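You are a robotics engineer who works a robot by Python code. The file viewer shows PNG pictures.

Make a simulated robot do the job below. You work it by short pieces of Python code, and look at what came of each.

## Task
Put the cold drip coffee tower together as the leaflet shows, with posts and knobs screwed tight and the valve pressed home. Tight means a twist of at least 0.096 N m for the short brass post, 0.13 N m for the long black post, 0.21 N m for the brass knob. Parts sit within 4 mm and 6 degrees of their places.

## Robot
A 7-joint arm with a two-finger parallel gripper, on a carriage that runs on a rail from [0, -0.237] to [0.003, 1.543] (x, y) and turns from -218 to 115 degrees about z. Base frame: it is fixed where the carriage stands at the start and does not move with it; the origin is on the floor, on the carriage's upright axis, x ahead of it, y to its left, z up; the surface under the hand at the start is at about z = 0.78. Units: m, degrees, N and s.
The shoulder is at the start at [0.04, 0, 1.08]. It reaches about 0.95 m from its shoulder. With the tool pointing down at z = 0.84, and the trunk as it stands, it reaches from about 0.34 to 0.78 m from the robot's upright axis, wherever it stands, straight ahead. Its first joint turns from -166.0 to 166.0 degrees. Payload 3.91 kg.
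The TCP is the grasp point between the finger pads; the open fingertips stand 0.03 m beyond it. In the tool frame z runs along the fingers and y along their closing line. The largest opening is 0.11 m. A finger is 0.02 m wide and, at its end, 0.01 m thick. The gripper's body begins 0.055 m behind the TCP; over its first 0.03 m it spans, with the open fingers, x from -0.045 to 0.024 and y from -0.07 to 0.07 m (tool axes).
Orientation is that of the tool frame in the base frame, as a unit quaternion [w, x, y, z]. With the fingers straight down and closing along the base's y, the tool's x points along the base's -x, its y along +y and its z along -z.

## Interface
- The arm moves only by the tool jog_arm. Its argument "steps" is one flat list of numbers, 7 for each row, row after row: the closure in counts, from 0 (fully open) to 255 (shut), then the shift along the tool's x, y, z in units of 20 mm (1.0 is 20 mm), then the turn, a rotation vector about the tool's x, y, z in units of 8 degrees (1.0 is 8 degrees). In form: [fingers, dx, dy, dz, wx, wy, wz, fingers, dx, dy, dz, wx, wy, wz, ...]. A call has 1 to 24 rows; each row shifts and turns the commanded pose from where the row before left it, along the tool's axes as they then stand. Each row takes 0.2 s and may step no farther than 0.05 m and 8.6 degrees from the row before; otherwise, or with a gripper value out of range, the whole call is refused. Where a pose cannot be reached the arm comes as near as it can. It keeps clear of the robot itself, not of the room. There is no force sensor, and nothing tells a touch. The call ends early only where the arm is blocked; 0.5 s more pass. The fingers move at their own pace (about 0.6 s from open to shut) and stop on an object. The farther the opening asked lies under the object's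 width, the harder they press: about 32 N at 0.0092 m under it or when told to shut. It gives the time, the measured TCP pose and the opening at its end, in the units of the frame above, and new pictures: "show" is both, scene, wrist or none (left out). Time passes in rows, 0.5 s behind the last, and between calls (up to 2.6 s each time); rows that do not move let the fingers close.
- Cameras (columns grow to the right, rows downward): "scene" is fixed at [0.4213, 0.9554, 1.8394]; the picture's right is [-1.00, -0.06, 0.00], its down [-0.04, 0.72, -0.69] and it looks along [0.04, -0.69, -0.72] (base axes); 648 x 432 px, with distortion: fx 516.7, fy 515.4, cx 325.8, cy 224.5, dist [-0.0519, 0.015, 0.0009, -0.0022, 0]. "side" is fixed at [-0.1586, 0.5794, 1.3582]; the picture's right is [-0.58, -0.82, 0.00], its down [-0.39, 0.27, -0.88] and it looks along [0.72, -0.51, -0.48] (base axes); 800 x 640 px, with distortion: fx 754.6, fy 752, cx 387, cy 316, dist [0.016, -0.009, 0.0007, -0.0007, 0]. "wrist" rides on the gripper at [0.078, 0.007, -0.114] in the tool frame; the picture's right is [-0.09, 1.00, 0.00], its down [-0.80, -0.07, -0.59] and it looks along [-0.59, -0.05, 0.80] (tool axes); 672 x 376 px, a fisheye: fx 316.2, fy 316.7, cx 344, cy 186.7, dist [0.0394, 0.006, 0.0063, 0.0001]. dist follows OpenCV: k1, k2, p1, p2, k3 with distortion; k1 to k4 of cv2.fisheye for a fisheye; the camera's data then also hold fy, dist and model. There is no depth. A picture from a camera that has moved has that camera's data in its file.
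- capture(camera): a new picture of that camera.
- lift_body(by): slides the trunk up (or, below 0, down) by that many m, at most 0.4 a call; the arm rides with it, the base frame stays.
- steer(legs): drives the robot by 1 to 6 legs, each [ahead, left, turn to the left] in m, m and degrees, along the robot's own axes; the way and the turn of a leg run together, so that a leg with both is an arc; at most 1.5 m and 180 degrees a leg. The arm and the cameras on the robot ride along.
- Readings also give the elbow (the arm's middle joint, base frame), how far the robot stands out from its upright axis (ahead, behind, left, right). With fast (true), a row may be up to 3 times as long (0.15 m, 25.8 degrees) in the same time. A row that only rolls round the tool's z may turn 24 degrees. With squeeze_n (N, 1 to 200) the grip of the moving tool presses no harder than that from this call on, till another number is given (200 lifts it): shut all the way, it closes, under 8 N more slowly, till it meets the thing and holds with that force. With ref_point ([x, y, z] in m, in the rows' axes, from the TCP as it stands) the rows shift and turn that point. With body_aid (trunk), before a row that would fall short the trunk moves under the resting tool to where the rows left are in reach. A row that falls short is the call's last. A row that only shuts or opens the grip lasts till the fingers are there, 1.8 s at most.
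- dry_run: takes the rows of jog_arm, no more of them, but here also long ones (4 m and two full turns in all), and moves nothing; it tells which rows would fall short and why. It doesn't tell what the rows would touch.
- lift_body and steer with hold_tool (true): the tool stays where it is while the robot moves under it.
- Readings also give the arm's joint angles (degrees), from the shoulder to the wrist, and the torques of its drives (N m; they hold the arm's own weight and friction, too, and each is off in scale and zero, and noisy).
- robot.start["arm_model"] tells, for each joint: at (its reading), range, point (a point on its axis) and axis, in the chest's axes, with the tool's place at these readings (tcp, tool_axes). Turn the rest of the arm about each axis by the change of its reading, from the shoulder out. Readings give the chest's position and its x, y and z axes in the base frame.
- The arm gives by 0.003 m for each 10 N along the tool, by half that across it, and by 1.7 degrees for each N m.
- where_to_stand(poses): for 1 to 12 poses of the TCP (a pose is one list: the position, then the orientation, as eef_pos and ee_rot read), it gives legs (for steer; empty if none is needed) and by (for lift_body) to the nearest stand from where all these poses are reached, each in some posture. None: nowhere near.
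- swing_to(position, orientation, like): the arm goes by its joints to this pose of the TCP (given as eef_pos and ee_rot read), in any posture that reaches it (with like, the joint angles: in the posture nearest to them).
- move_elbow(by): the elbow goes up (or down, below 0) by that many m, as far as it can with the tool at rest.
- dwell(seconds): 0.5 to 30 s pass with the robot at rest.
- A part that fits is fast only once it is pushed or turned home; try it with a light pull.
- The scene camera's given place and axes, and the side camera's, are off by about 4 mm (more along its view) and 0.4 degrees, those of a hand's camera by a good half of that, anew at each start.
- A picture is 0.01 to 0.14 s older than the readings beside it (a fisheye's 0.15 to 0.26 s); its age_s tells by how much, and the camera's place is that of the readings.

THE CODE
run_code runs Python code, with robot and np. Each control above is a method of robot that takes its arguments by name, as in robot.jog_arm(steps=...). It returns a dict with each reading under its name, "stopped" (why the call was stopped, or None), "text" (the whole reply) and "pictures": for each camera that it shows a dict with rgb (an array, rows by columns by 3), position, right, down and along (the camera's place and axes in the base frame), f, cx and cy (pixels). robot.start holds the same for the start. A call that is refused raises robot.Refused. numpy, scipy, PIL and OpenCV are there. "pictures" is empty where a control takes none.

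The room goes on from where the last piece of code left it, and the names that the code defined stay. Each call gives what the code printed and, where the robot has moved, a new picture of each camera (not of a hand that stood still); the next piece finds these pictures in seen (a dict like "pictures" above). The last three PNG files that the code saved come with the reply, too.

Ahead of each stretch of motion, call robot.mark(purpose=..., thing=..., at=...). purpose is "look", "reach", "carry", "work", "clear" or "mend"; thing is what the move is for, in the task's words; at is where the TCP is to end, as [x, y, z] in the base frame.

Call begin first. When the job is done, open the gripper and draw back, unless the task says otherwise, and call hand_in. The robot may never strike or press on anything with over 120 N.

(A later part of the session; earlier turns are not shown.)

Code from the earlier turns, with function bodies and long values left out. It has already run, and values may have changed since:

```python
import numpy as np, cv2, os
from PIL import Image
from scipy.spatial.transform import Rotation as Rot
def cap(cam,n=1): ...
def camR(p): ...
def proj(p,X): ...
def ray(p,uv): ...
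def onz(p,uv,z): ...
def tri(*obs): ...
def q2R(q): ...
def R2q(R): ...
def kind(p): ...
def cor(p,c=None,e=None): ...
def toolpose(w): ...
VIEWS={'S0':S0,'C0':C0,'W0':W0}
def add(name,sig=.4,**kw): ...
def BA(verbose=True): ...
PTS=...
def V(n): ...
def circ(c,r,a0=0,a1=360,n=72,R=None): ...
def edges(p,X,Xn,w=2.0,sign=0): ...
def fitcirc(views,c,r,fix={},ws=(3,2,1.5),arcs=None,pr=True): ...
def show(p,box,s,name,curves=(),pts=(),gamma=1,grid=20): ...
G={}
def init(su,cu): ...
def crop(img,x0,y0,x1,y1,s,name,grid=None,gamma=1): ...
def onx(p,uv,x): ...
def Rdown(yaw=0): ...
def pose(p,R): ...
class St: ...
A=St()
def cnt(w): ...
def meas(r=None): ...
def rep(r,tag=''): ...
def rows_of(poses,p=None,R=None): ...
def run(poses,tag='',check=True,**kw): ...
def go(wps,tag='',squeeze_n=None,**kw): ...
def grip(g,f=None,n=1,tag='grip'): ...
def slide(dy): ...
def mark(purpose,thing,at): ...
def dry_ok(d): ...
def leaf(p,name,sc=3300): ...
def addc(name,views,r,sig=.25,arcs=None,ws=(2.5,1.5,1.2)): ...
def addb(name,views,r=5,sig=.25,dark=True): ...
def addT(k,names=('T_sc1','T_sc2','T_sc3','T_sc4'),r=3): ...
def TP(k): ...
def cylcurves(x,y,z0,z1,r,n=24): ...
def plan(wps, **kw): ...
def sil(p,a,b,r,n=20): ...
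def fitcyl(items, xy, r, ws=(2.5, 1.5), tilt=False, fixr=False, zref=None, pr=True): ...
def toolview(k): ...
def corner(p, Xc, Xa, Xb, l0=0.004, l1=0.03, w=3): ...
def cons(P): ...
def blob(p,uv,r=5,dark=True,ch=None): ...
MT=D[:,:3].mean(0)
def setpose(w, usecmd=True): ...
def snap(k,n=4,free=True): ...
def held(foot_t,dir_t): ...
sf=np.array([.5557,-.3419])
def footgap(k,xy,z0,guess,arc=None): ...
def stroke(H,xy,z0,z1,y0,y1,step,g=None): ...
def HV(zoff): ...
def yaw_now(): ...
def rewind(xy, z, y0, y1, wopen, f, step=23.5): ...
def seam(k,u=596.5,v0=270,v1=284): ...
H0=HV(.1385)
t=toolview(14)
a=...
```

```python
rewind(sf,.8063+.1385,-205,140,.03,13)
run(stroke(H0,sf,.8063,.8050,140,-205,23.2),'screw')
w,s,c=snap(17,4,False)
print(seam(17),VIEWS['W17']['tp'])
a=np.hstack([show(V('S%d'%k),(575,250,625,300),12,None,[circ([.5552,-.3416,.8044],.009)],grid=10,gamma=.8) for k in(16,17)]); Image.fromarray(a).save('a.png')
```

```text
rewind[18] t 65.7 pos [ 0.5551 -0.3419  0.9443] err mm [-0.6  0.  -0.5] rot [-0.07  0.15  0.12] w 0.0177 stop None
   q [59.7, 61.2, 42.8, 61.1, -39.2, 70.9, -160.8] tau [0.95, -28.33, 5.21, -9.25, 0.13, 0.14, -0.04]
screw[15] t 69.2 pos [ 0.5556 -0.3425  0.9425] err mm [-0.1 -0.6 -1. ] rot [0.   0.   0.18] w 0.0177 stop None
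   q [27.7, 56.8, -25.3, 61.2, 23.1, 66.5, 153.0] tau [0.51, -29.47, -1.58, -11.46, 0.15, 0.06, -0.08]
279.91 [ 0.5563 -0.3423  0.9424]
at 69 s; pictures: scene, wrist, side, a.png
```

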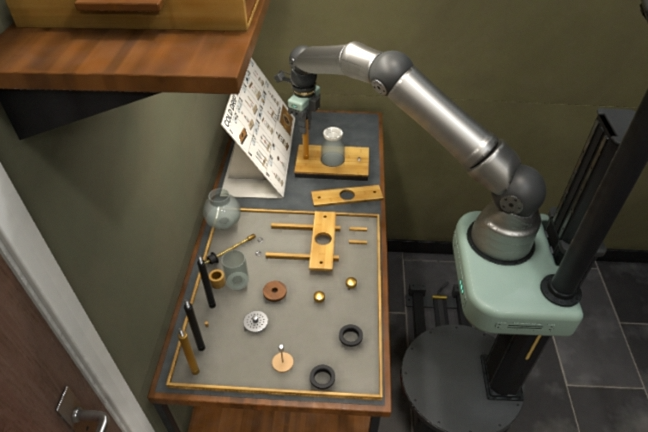

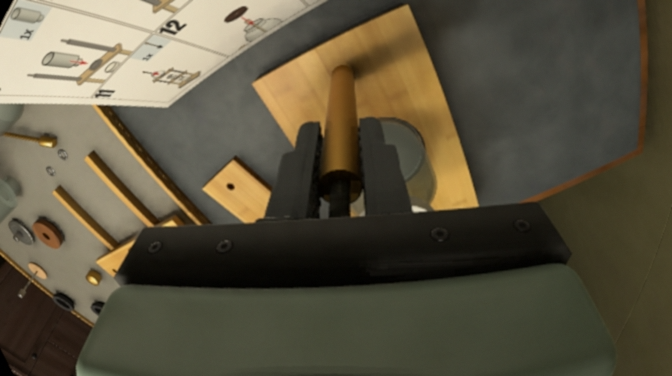

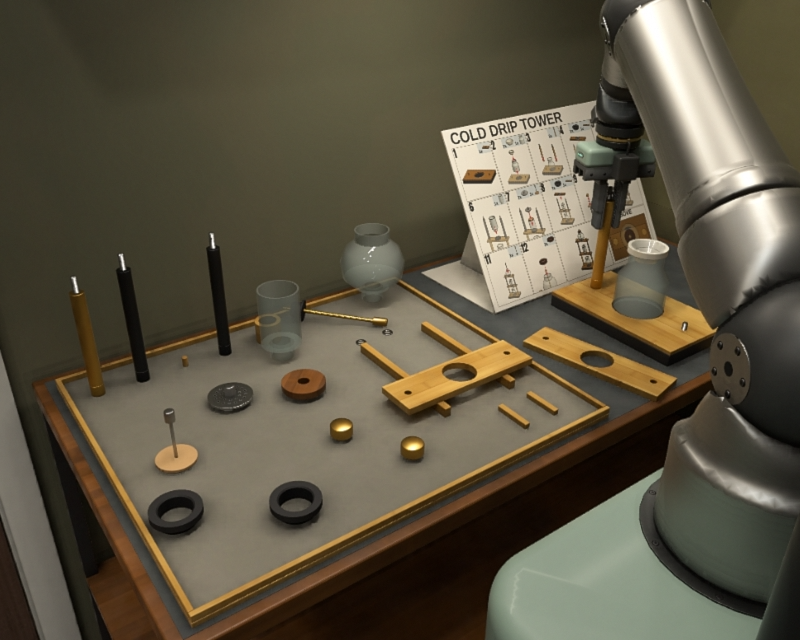

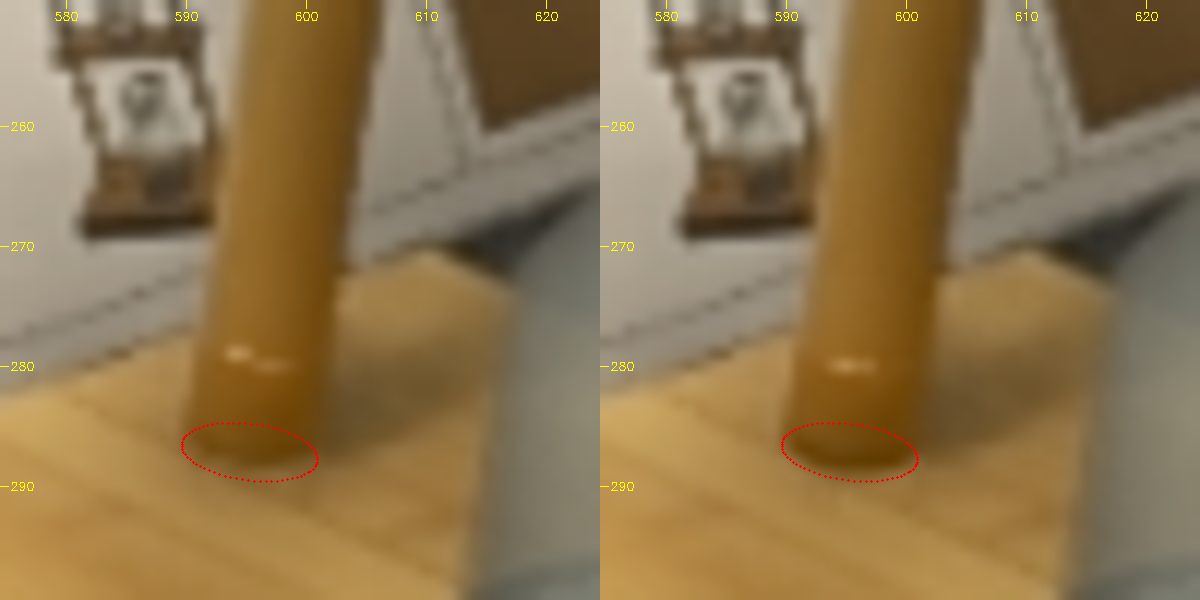

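```python
run(stroke(H0,sf,.8050,.8050,-205,-213,2),'snug')
w,s,c=snap(18,4,False)
print(seam(18),VIEWS['W18']['tp'])
```

```text
snug[4] t 70.4 pos [ 0.5555 -0.3424  0.9425] err mm [-0.2 -0.5 -1. ] rot [-0.03 -0.11  0.12] w 0.0177 stop None
   q [27.0, 57.1, -26.9, 61.3, 24.6, 66.7, 160.2] tau [0.09, -28.54, -2.31, -10.33, 0.27, 0.08, -0.01]
279.92 [ 0.5551 -0.3425  0.9426]
at 70 s; pictures: scene, wrist, side
```

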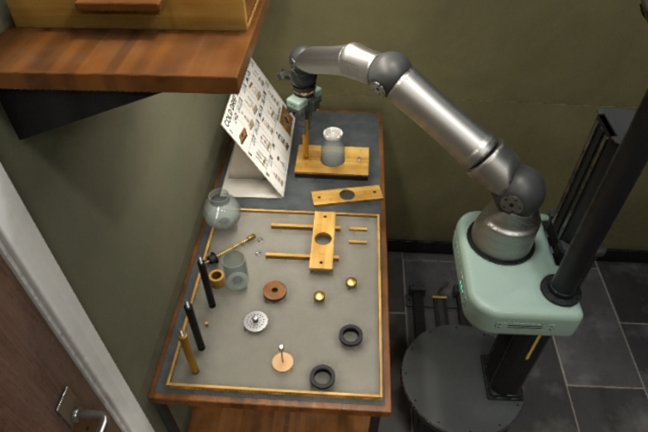

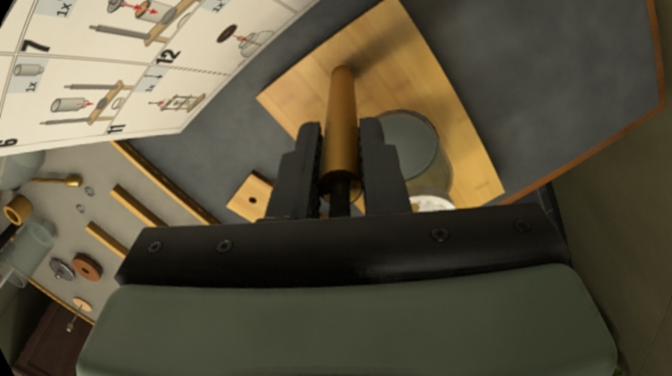

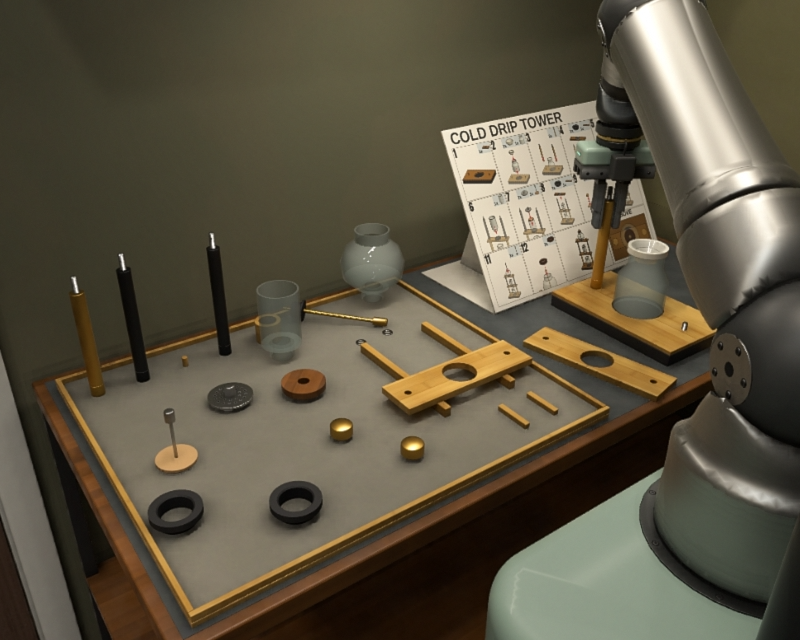

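```python
def seg(H,xy,z0,z1,y0,y1,step=23):
    # stroke with a slow end, so that the torque reading is settled
    d=y1-y0; sg=np.sign(d); n=int(np.ceil((abs(d)-10)/step)); ys=[y0+sg*(abs(d)-10)*(i+1)/n for i in range(n)]+[y1-sg*3,y1]
    return [(*H([xy[0],xy[1],z0+(z1-z0)*(y-y0)/d],y),A.g) for y in ys]
rewind(sf,.8052+.1385,-213,140,.03,13)
y=140; z=.8052
for i in range(4):
    r=run(seg(H0,sf,z,z-.0003,y,y-86),'screw'); y-=86; z-=.0003
    s=cap('side',4); VIEWS['S99']=s; print('   yaw',y,'seam',seam(99),'corner',corner(cor(s),PTS['b4'],PTS['b1'],PTS['b3'])-proj(cor(s),PTS['b4'])[0])
    if r['joint torques'][6]>.06: break
del VIEWS['S99']
w,s,c=snap(19,4,False)
a=np.hstack([show(V('S%d'%k),(575,250,625,300),12,None,[circ([.5552,-.3416,.8044],.009)],grid=10,gamma=.8) for k in(17,19)]); Image.fromarray(a).save('a.png')
```

```text
rewind[19] t 75.5 pos [ 0.5555 -0.3423  0.9423] err mm [-0.2 -0.4 -1.4] rot [-0.04 -0.11  0.01] w 0.0176 stop None
   q [59.9, 61.2, 43.1, 61.4, -39.3, 70.6, -160.5] tau [0.37, -27.92, 5.24, -9.57, 0.18, 0.05, 0.03]
screw[6] t 77.1 pos [ 0.5561 -0.342   0.942 ] err mm [ 0.4 -0.1 -1.4] rot [0. 0. 0.] w 0.0177 stop None
   q [53.3, 57.3, 27.6, 61.2, -25.1, 66.9, -81.0] tau [0.46, -28.85, 3.52, -10.21, 0.28, 0.21, 0.08]
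   yaw 54 seam 280.33 corner [ 0.8731 -0.5914]
at 77 s; pictures: scene, wrist, side, a.png
```

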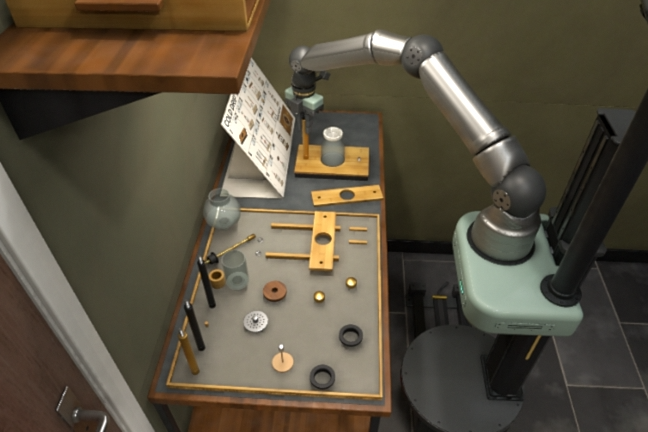

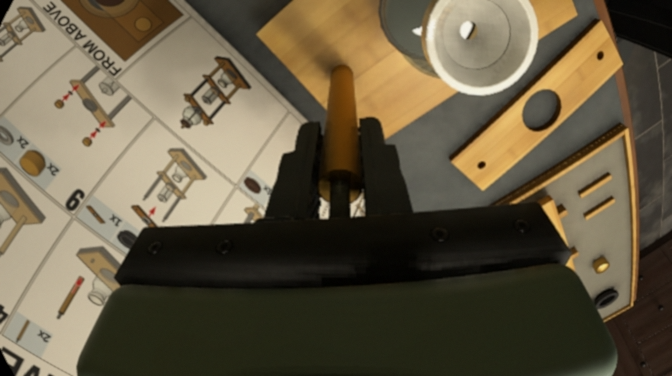

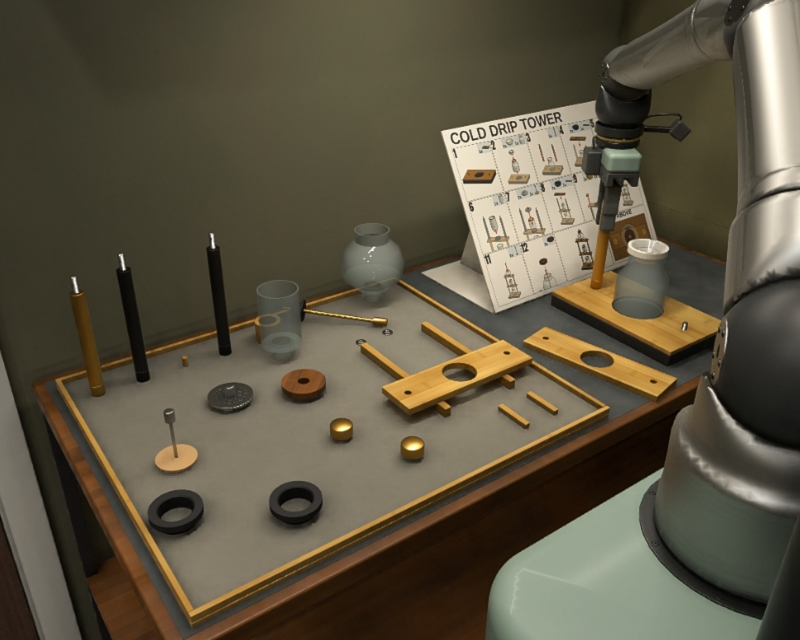

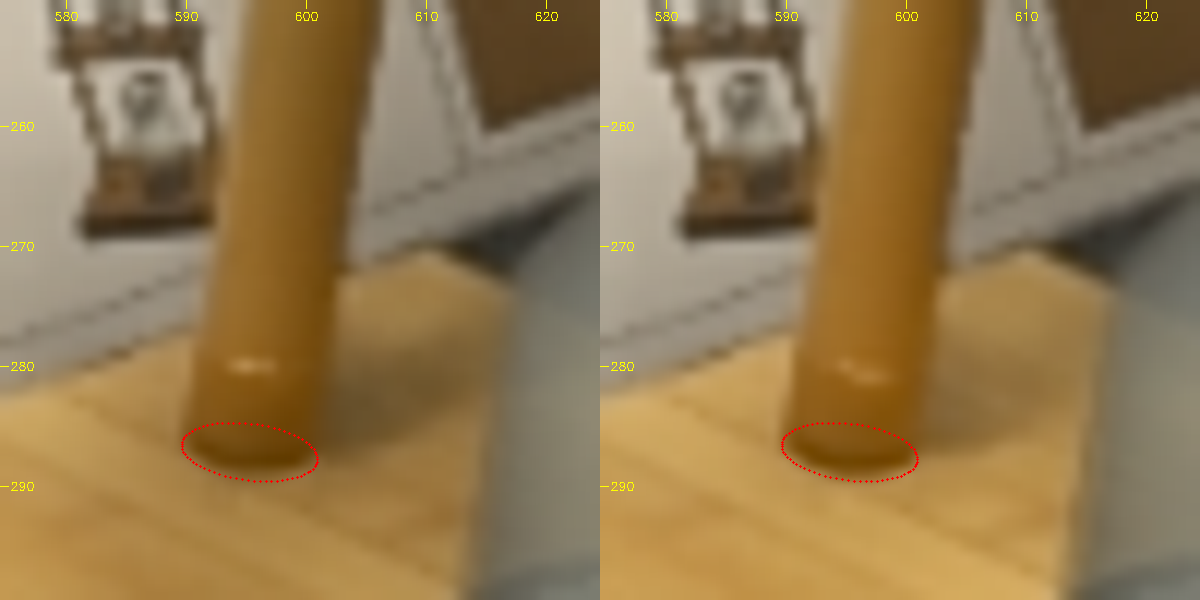

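```python
def basechk():
    s=cor(cap('side',3)); print('   base corners',np.round(corner(s,PTS['b4'],PTS['b1'],PTS['b3'])-proj(s,PTS['b4'])[0],2),np.round(corner(s,PTS['b1'],PTS['b4'],PTS['b2'])-proj(s,PTS['b1'])[0],2))
s=V('S4'); print(corner(s,PTS['b4'],PTS['b1'],PTS['b3'])-proj(s,PTS['b4'])[0],corner(s,PTS['b1'],PTS['b4'],PTS['b2'])-proj(s,PTS['b1'])[0])
basechk()
r=run(stroke(H0,sf,z,z,y,y-16,4),'tighten',squeeze_n=20); y-=16
basechk()
```

```text
[ 0.8665 -0.5719] [ 0.1346 -0.4384]
   base corners [ 0.87 -0.6 ] [ 0.23 -0.41]
tighten[4] t 78.2 pos [ 0.5559 -0.3425  0.942 ] err mm [ 0.2 -0.6 -1.4] rot [0.   0.   0.07] w 0.0176 stop None
   q [51.8, 56.7, 24.3, 61.2, -22.1, 66.3, -66.9] tau [0.37, -28.98, 3.1, -10.84, 0.28, 0.23, 0.14]
   base corners [ 0.86 -0.6 ] [ 0.17 -0.46]
at 78 s; pictures: scene, wrist, side
```

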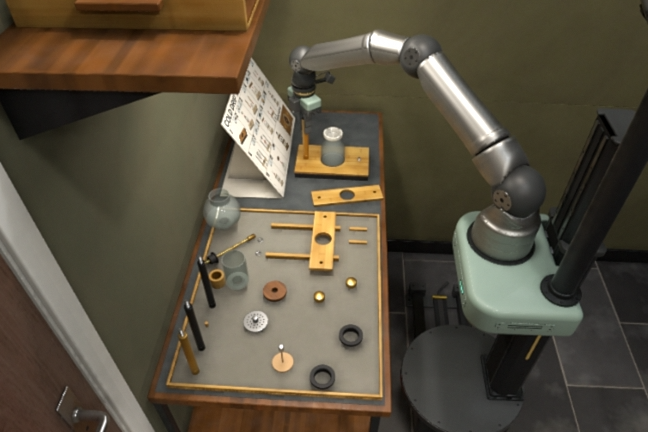

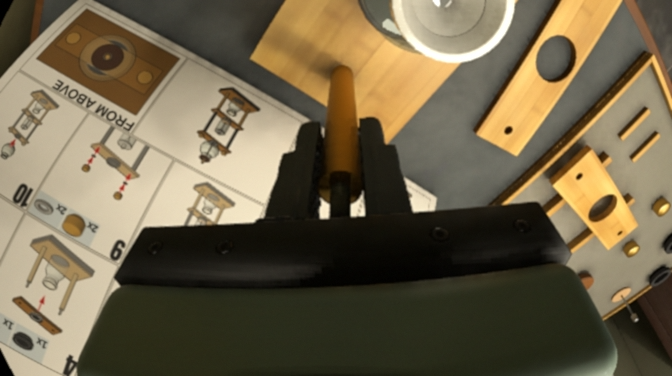

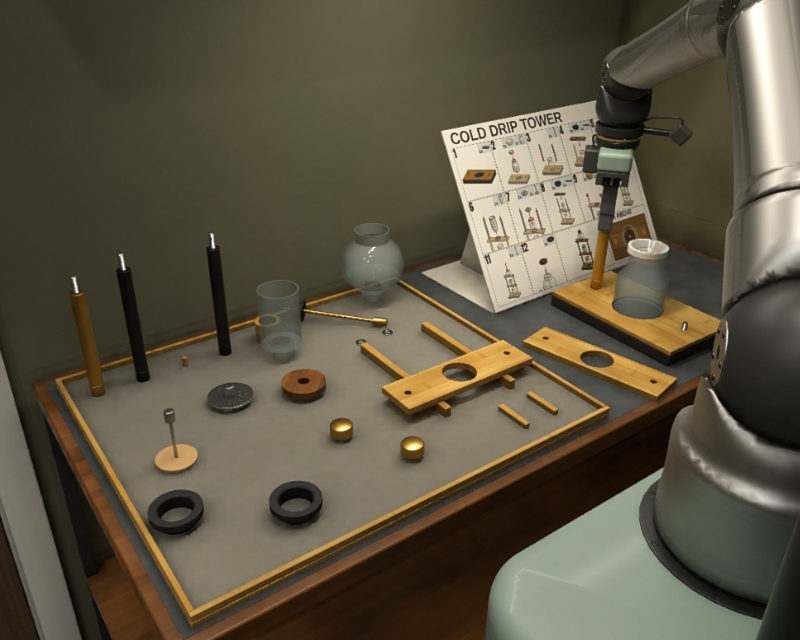

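```python
r=run(stroke(H0,sf,z,z,y,y-16,4),'tighten',squeeze_n=26); y-=16
basechk()
w,s,c=snap(20,6,False)
show(w,(0,0,300,376),3.5,'a.png');
```

```text
tighten[4] t 79.3 pos [ 0.5554 -0.3413  0.942 ] err mm [-0.3  0.6 -1.4] rot [ 0.13 -0.09  0.26] w 0.0176 stop None
   q [50.2, 56.1, 20.9, 61.2, -18.9, 65.7, -52.5] tau [0.32, -28.95, 2.75, -10.4, 0.34, 0.16, 0.17]
   base corners [ 0.85 -0.59] [ 0.18 -0.44]
at 79 s; pictures: scene, wrist, side, a.png
```

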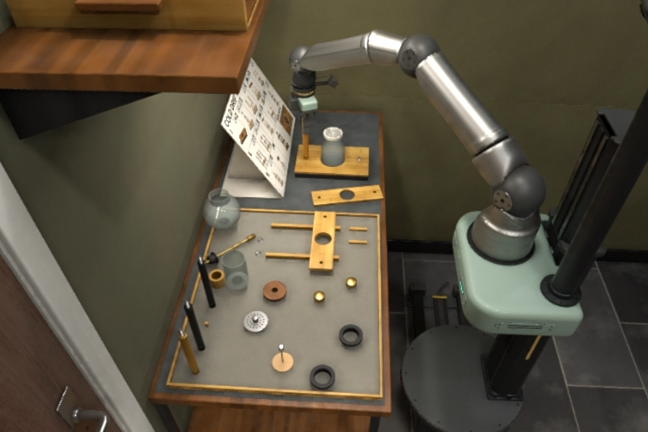

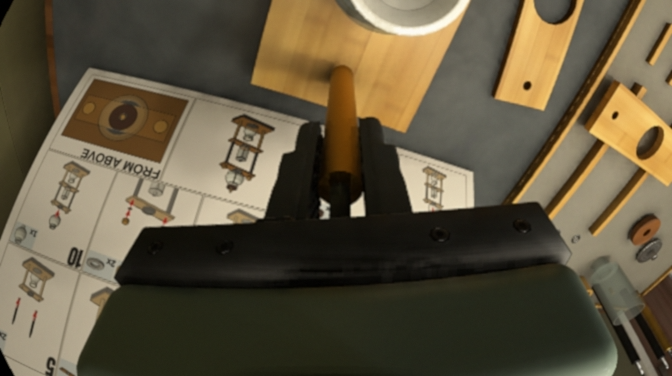

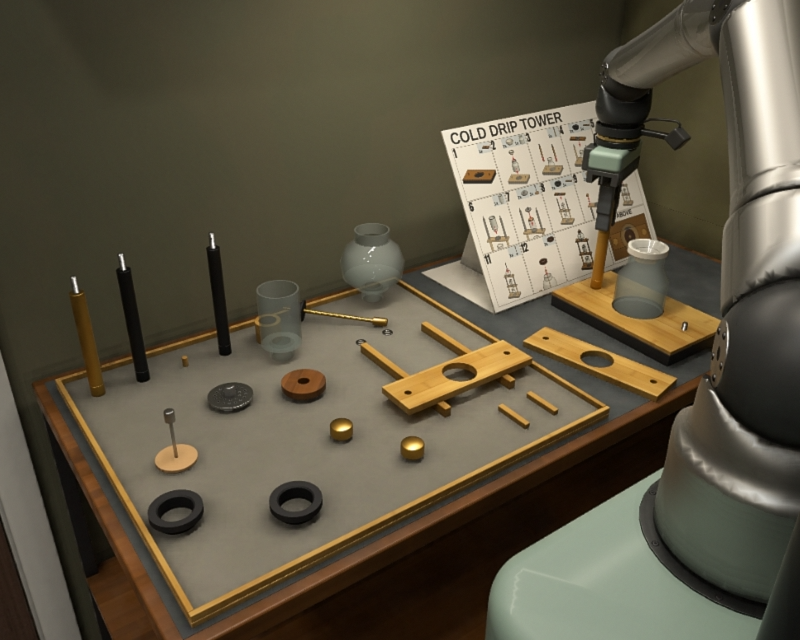

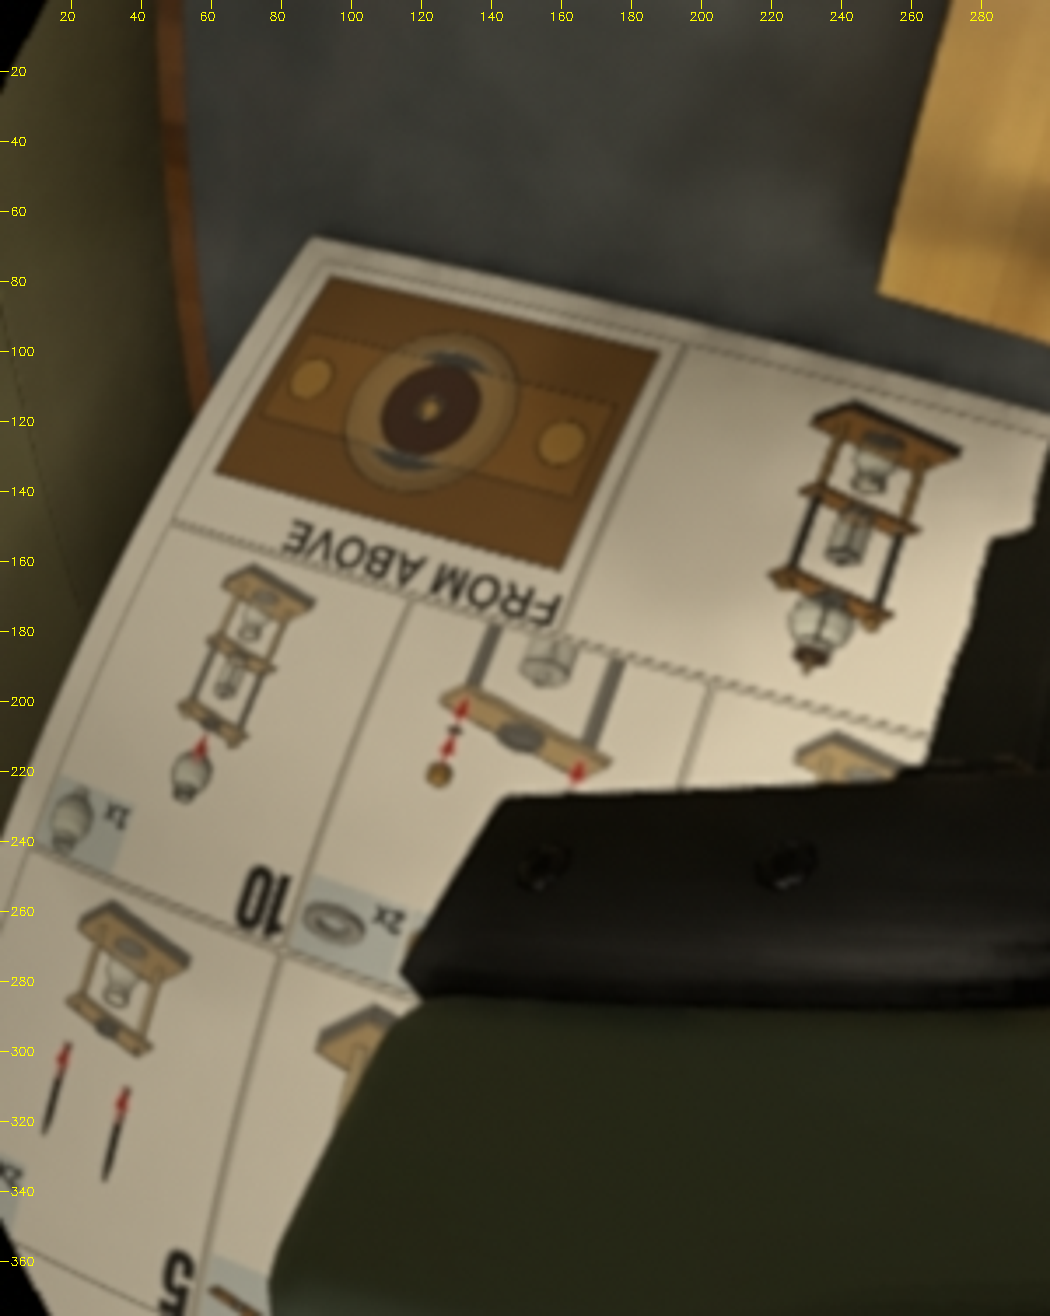

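```python
def hold(ps,n=1): return ps+[ps[-1]]*n
def slide(dy):
    b0=np.array(A.r['robot x, y, heading']); c0=np.array(A.r['chest position']); pm,_=meas()
    r=robot.steer(legs=[[0,float(dy),0]]); p,R=meas(r)
    d=np.mean([r['robot x, y, heading'][1]-b0[1],r['chest position'][1]-c0[1],p[1]-pm[1]])
    A.p=A.p+np.array([.0017*d,d,0]); rep(r,'steer'); print('   moved',round(d,4),'base',r['robot x, y, heading'],r['chest position']); return r
mark('clear','short brass post',[.5557,-.3419,1.03])
ps=[(A.p,A.R,cnt(.042))]; run(ps,'open')
P1=np.array([.7412,.4113])
go([([.5557,-.3419,1.035],),([.60,.0,1.02],Rdown(0)),([.62,.221,.975],)],'to tray',blend=.03,v=.048)
mark('reach','short brass post',[P1[0],P1[1],.925])
slide(.19)
run(hold(plan([([.69,P1[1],.927],),([P1[0],P1[1],.925],)],v=.03,blend=.03,vend=.008)),'onto post')
w,s,c=snap(21,6)
t=toolview(21); x=fitcirc([t],[.0,0,-.1385],.009,fix={'z':-.1385,'r':.0089},arcs=[(110,250)],ws=(3,1.5))
show(t,(280,50,400,225),6,'a.png',gamma=.6,grid=10,curves=[circ([0,0,.0115],.009,n=36),circ([0,0,-.1385],.009,n=24)]);
```

```text
open[1] t 79.8 pos [ 0.5553 -0.3412  0.942 ] err mm [-0.4  0.7 -1.4] rot [ 0.13 -0.09  0.26] w 0.0426 stop None
   q [50.2, 56.1, 20.9, 61.2, -18.9, 65.7, -52.5] tau [0.31, -28.79, 2.96, -10.88, 0.2, 0.13, 0.02]
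to tray[17] t 83.7 pos [0.6182 0.2207 0.9752] err mm [-1.8 -0.3  0.2] rot [0.11 0.   0.  ] w 0.0426 stop None
   q [1.7, 41.7, 22.3, 83.8, -17.2, 57.9, 24.7] tau [0.68, -24.68, 3.35, -9.89, 0.29, 0.03, -0.05]
steer t 85.5 pos [0.6195 0.4113 0.975 ] err mm [-0.8  0.3  0. ] rot [0.11 0.   0.  ] w 0.0426 stop None
   q [1.7, 41.7, 22.3, 83.8, -17.2, 57.9, 24.6] tau [0.57, -24.33, 3.17, -10.15, 0.23, 0.11, -0.02]
   moved 0.19 base [0.0038, 0.2812, 0.0] [0.0017, 0.2786, 1.0791]
onto post[8] t 87.2 pos [0.7403 0.4125 0.9232] err mm [-0.9  1.2 -1.8] rot [0.11 0.   0.11] w 0.0426 stop None
   q [-3.5, 65.4, 19.6, 44.6, -18.5, 72.2, 17.7] tau [0.37, -31.54, 2.51, -10.77, 0.13, 0.06, 0.02]
[ 0.0043 -0.0006 -0.1385  0.0089] n 48 med 0.05
at 87 s; pictures: scene, wrist, side, a.png
```

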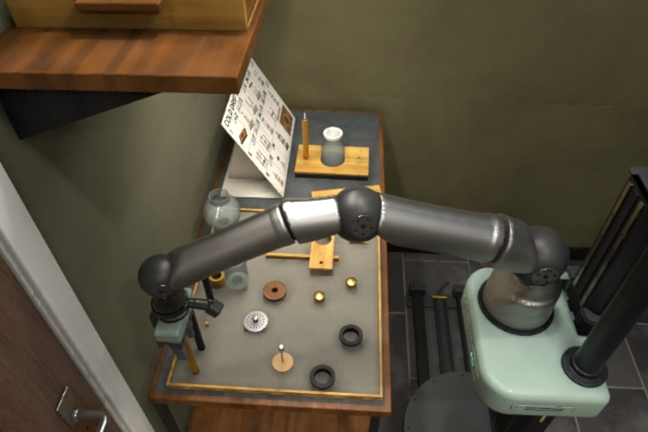

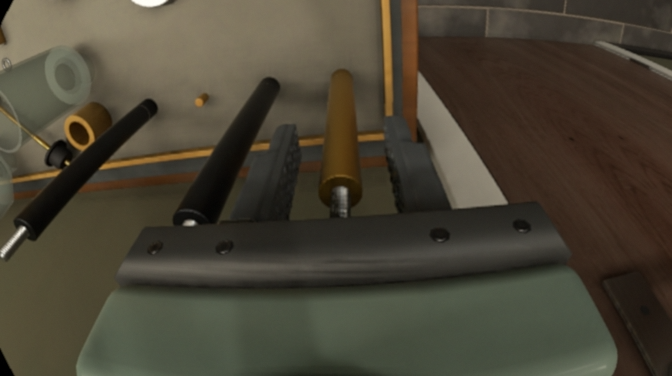

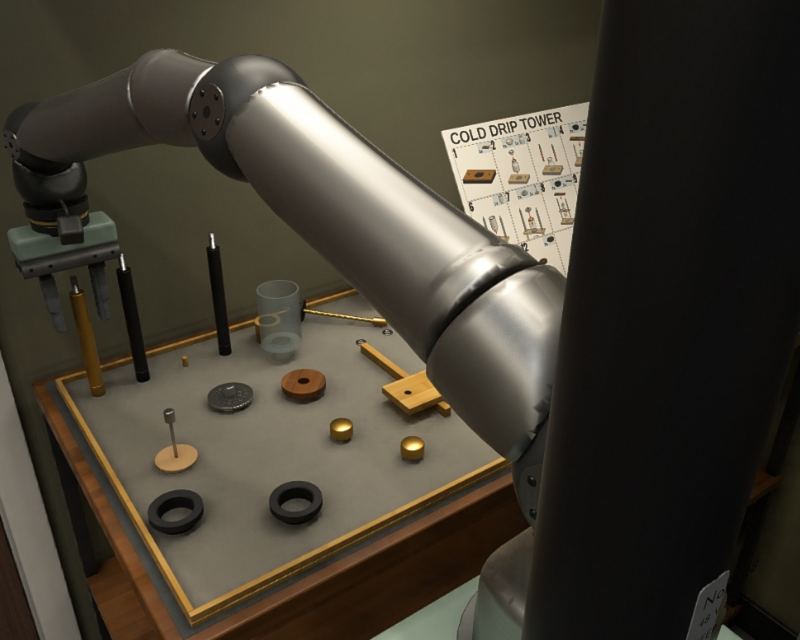

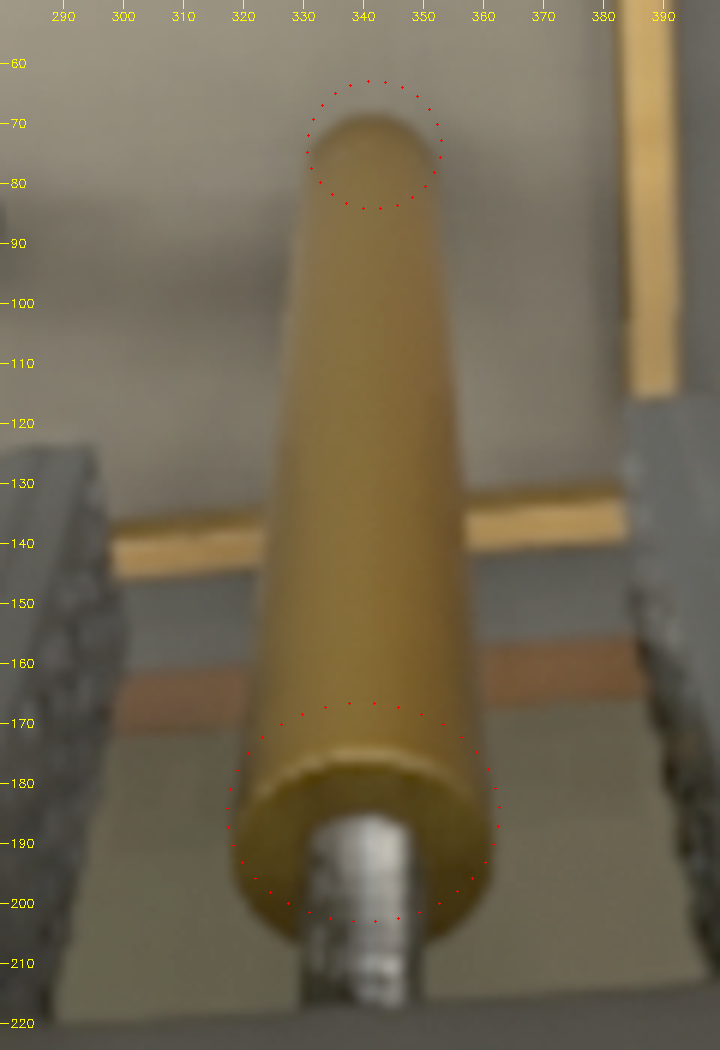

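```python
w=VIEWS['W21']; print(w['tp'],w['raw'][0]-w['tR']@MT,w['age_s'])
s=V('S21')
for i in range(1,5):
    u=proj(s,w['tp']+w['tR']@PTS['T_sc%d'%i])[0]; print(i,u,np.round(np.array(blob(s,u,4))-u,2))
X=[w['tp']+w['tR']@PTS['T_sc%d'%i] for i in range(1,5)]
a=show(s,(0,210,150,345),7,'a.png',pts=X+[PTS['pt1'],PTS['pt2']],gamma=.6,grid=10)
ww=V('W21'); cur=sum([cylcurves(PTS[n][0],PTS[n][1],.786,PTS[n][2]-.020,.009) for n in('pt1','pt2','pt4')],[])
show(ww,(0,0,420,270),3.2,'b.png',cur+[circ(G['cyl_rim'][:3],.028)],pts=[PTS['pt4']],gamma=.7);
fitcyl([(s,.80,.89),(V('C21'),.80,.87)],PTS['pt1'],.009); fitcyl([(V('S4'),.80,.89),(V('C4'),.80,.87)],PTS['pt1'],.009);
```

```text
[0.7403 0.412  0.9236] [0.7396 0.4122 0.9228] 0.231
1 [ 30.7993 270.8573] [ 0.2  -0.71]
2 [ 49.878  266.5315] [ 0.19 -0.57]
3 [ 94.594  256.3607] [-0.06 -0.55]
4 [112.0735 252.2915] [ 0.14 -0.49]
cyl [0.7426 0.4106 0.0086] [0. 0.] n 78 med 0.23
cyl [0.7424 0.4106 0.0086] [0. 0.] n 79 med 0.2
at 87 s; pictures: a.png, b.png
```

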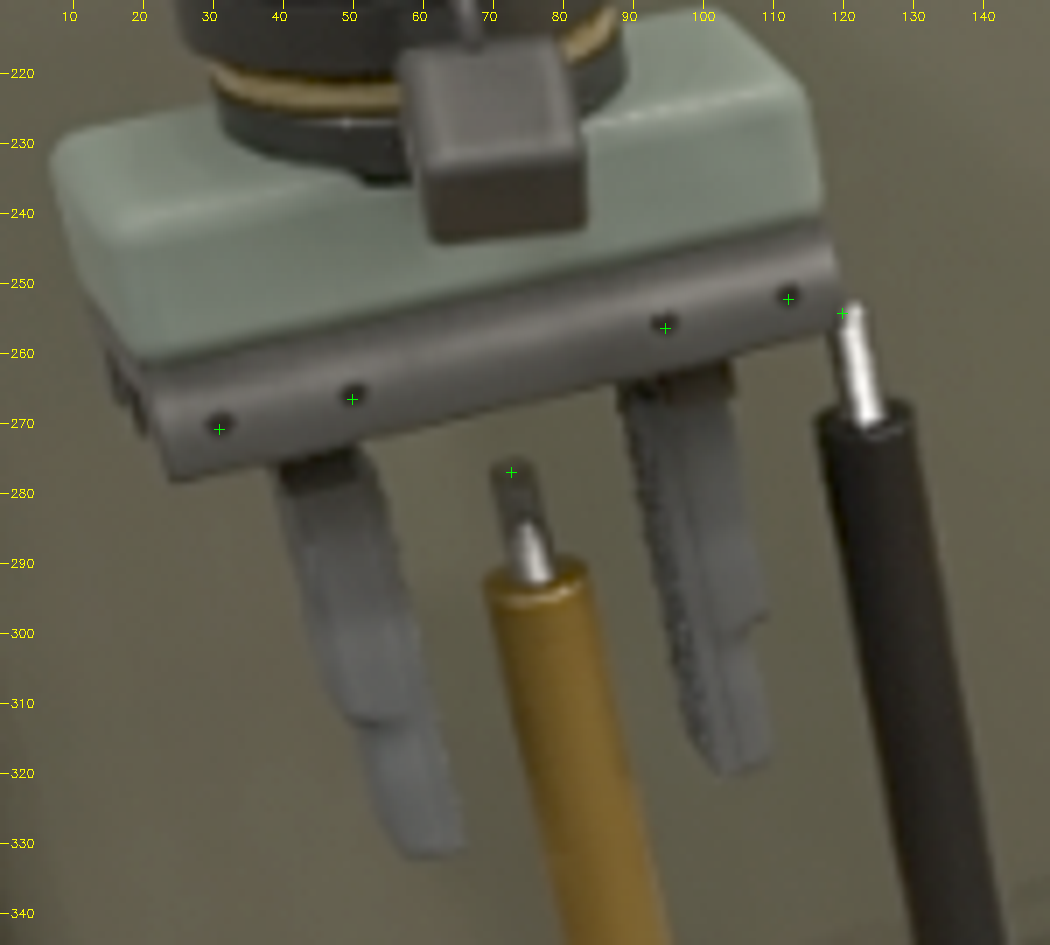

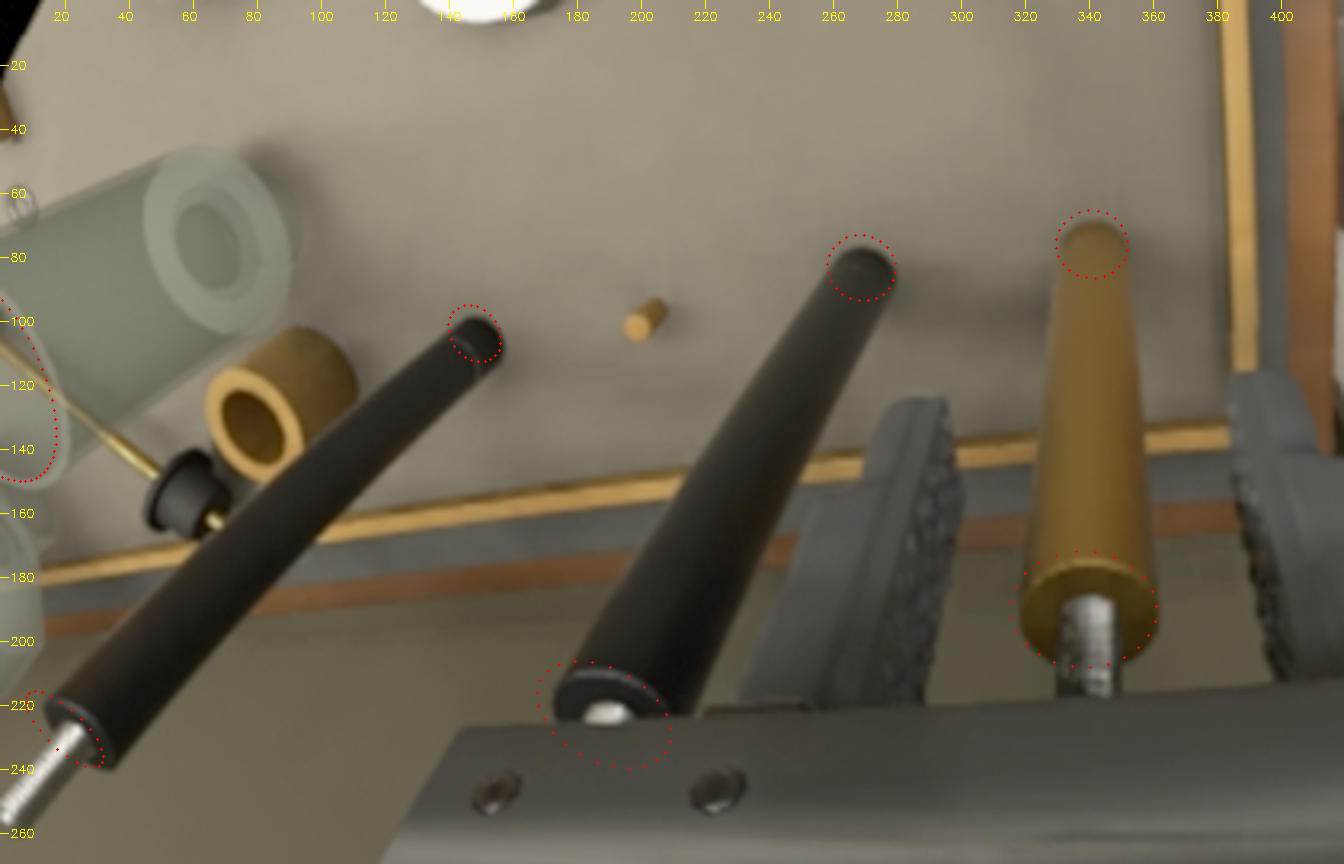

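```python
t=A.p+[.0033,-.0005,0]
run([(t,A.R,cnt(.03)),(t,A.R,cnt(.03)),(t,A.R,255)],'grip',squeeze_n=22)
w,s,c=snap(22,6)
t=toolview(22); x=fitcirc([t],[.0,0,-.1385],.009,fix={'z':-.1385,'r':.0089},arcs=[(110,250)],ws=(3,1.5))
print(VIEWS['W22']['raw'][0]-VIEWS['W22']['tR']@MT)
show(t,(280,50,400,225),6,'a.png',gamma=.6,grid=10,curves=[circ([0,0,.0115],.009,n=36),circ([0,0,-.1385],.009,n=24)]);
```

```text
grip[3] t 88.9 pos [0.7428 0.412  0.9242] err mm [-1.7  1.2 -0.8] rot [0.   0.   0.11] w 0.0175 stop None
   q [-3.8, 66.2, 19.5, 43.0, -18.5, 73.0, 17.4] tau [0.34, -30.96, 2.7, -11.1, 0.22, 0.13, -0.02]
[-0.002  -0.0004 -0.1385  0.0089] n 72 med 0.09
[0.7446 0.4108 0.9257]
at 89 s; pictures: scene, wrist, side, a.png
```

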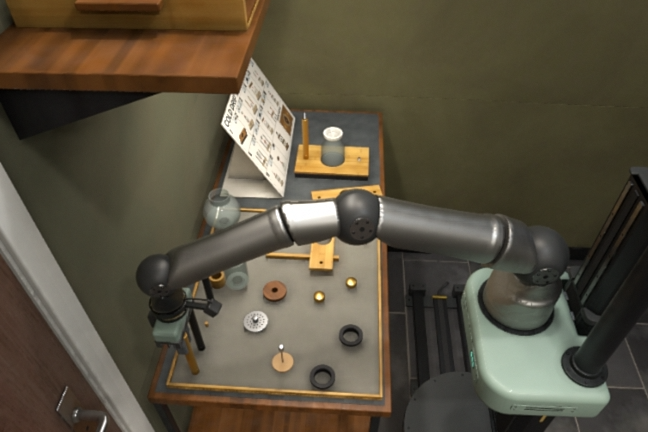

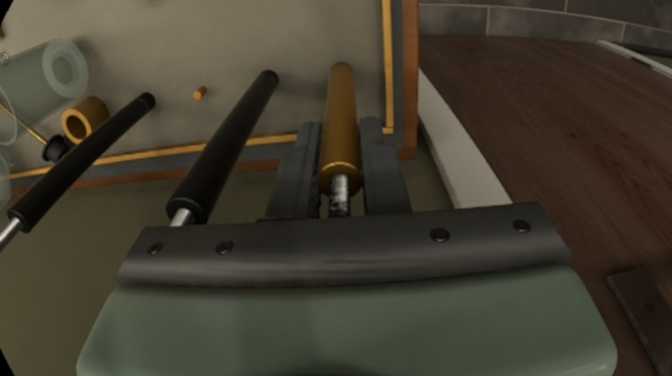

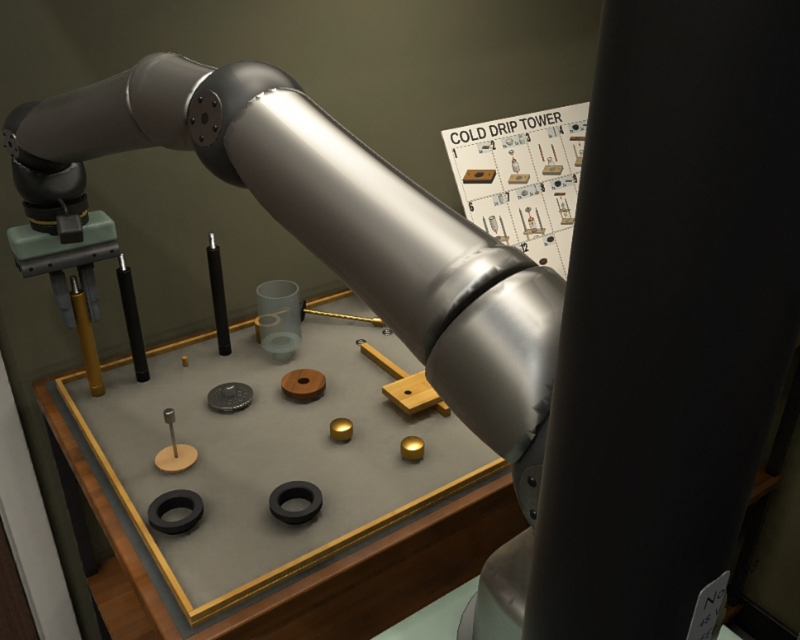

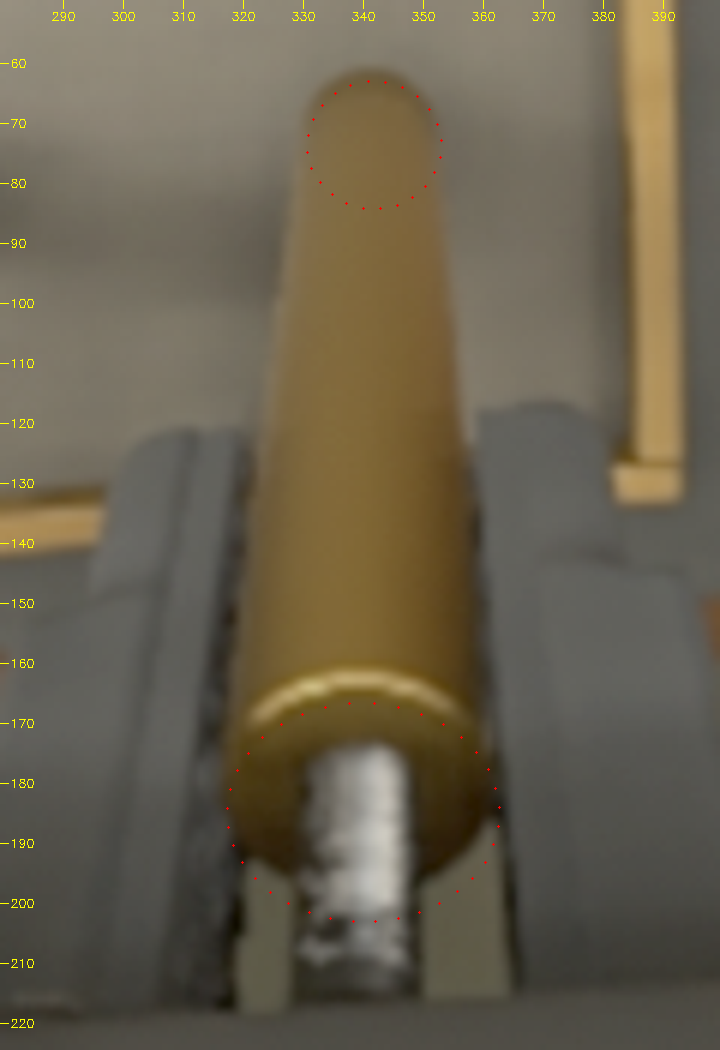

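```python
_snap=snap
def snap(k,n=4,free=True,settle=True):
    if settle: A.r=robot.dwell(seconds=.5); p,R=meas(); print('settled',p,'err',np.round((p-A.p)*1e3,1),np.round(np.degrees(Rot.from_matrix(R@A.R.T).as_rotvec()),2),'w',A.r['width'],'tau',A.r['joint torques'])
    return _snap(k,n,free)
sn=np.array([.3858,-.3389])
mark('carry','short brass post',[sn[0],sn[1],.95])
p=A.p.copy()
go([(p+[0,0,.038],),([.62,.40,1.0],)],'lift post',blend=.012,v=.04,acc=.012)
slide(-.23)
H=held([.002,-.0003,.1385],[0,0,1])
go([([.43,-.12,1.0],Rdown(65)),(H([*sn,.86],118)),(H([*sn,.8385],122))],'carry post',blend=.03,v=.048,vend=.012)
w,s,c=snap(23,6)
def postinhand(k,L,zt,guess=0):
    t=toolview(k); f=fitcirc([t],[guess,0,-L],.009,fix={'z':-L,'r':.0089},arcs=[(110,250)],ws=(3,1.5))
    tt=fitcirc([t],[guess,0,zt],.009,fix={'z':zt,'r':.0089},arcs=[(125,235)],ws=(3,1.5)); return f,tt
f,tt=postinhand(23,.1385,.0115,-.002)
tp,tR=TP(23); d=w['position']-tp; a=np.degrees(np.arctan2(d[1],d[0]))
x=fitcirc([w],[*sn,.8044],.004,fix={'z':.8044,'r':.0039},arcs=[(a-70,a+70)],ws=(2.5,1.5,1)); print(tp,A.p)
show(w,(300,30,390,110),10,'a.png',[circ(x[:3],.004),circ(x[:3]+[0,0,.011],.004),circ(tp+tR@(f[:3]*[-1,1,-1]),.009)],grid=10,gamma=.8)
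show(s,(655,280,715,340),12,'b.png',[circ(x[:3],.004),circ(tp+tR@(f[:3]*[-1,1,-1]),.009)],grid=10,gamma=.8)
show(toolview(23),(280,50,400,225),5,'c.png',gamma=.6,grid=10,curves=[circ(tt[:3],.009,n=36),circ(f[:3],.009,n=24)]);
```

```text
lift post[8] t 90.9 pos [0.6194 0.4015 0.9996] err mm [-0.6  1.5 -0.4] rot [0.   0.   0.11] w 0.0175 stop None
   q [2.8, 39.6, 22.5, 83.2, -16.2, 60.5, 22.9] tau [0.76, -24.99, 3.19, -11.24, 0.25, 0.2, -0.03]
steer t 92.8 pos [0.6176 0.1692 0.9992] err mm [-2.   0.3 -0.8] rot [0.   0.   0.11] w 0.0175 stop None
   q [2.9, 39.6, 22.5, 83.2, -16.2, 60.5, 22.9] tau [0.78, -24.68, 3.28, -11.11, 0.29, 0.07, -0.06]
   moved -0.2311 base [0.001, 0.05, 0.1] [0.0001, 0.0498, 1.08]
carry post[19] t 97.1 pos [ 0.3845 -0.3393  0.9764] err mm [ 0.  -1.9 -0.6] rot [-0.04  0.16 -0.15] w 0.0175 stop None
   q [79.8, 37.1, 43.1, 101.2, -30.8, 54.2, -145.9] tau [0.41, -21.18, 4.72, -9.22, 0.25, 0.07, 0.02]
settled [ 0.3845 -0.3392  0.9765] err [ 0.  -1.8 -0.5] [-0.04  0.16 -0.15] w 0.0175 tau [0.43, -20.94, 4.7, -9.66, 0.2, 0.1, -0.01]
[-0.0021 -0.0003 -0.1385  0.0089] n 66 med 0.16
[-0.0018 -0.0008  0.0115  0.0089] n 60 med 0.35
[ 0.3857 -0.3395  0.8044  0.0039] n 72 med 0.16
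[ 0.3852 -0.3386  0.9763] [ 0.3845 -0.3374  0.977 ]
at 98 s; pictures: scene, wrist, side, a.png, b.png, c.png
```

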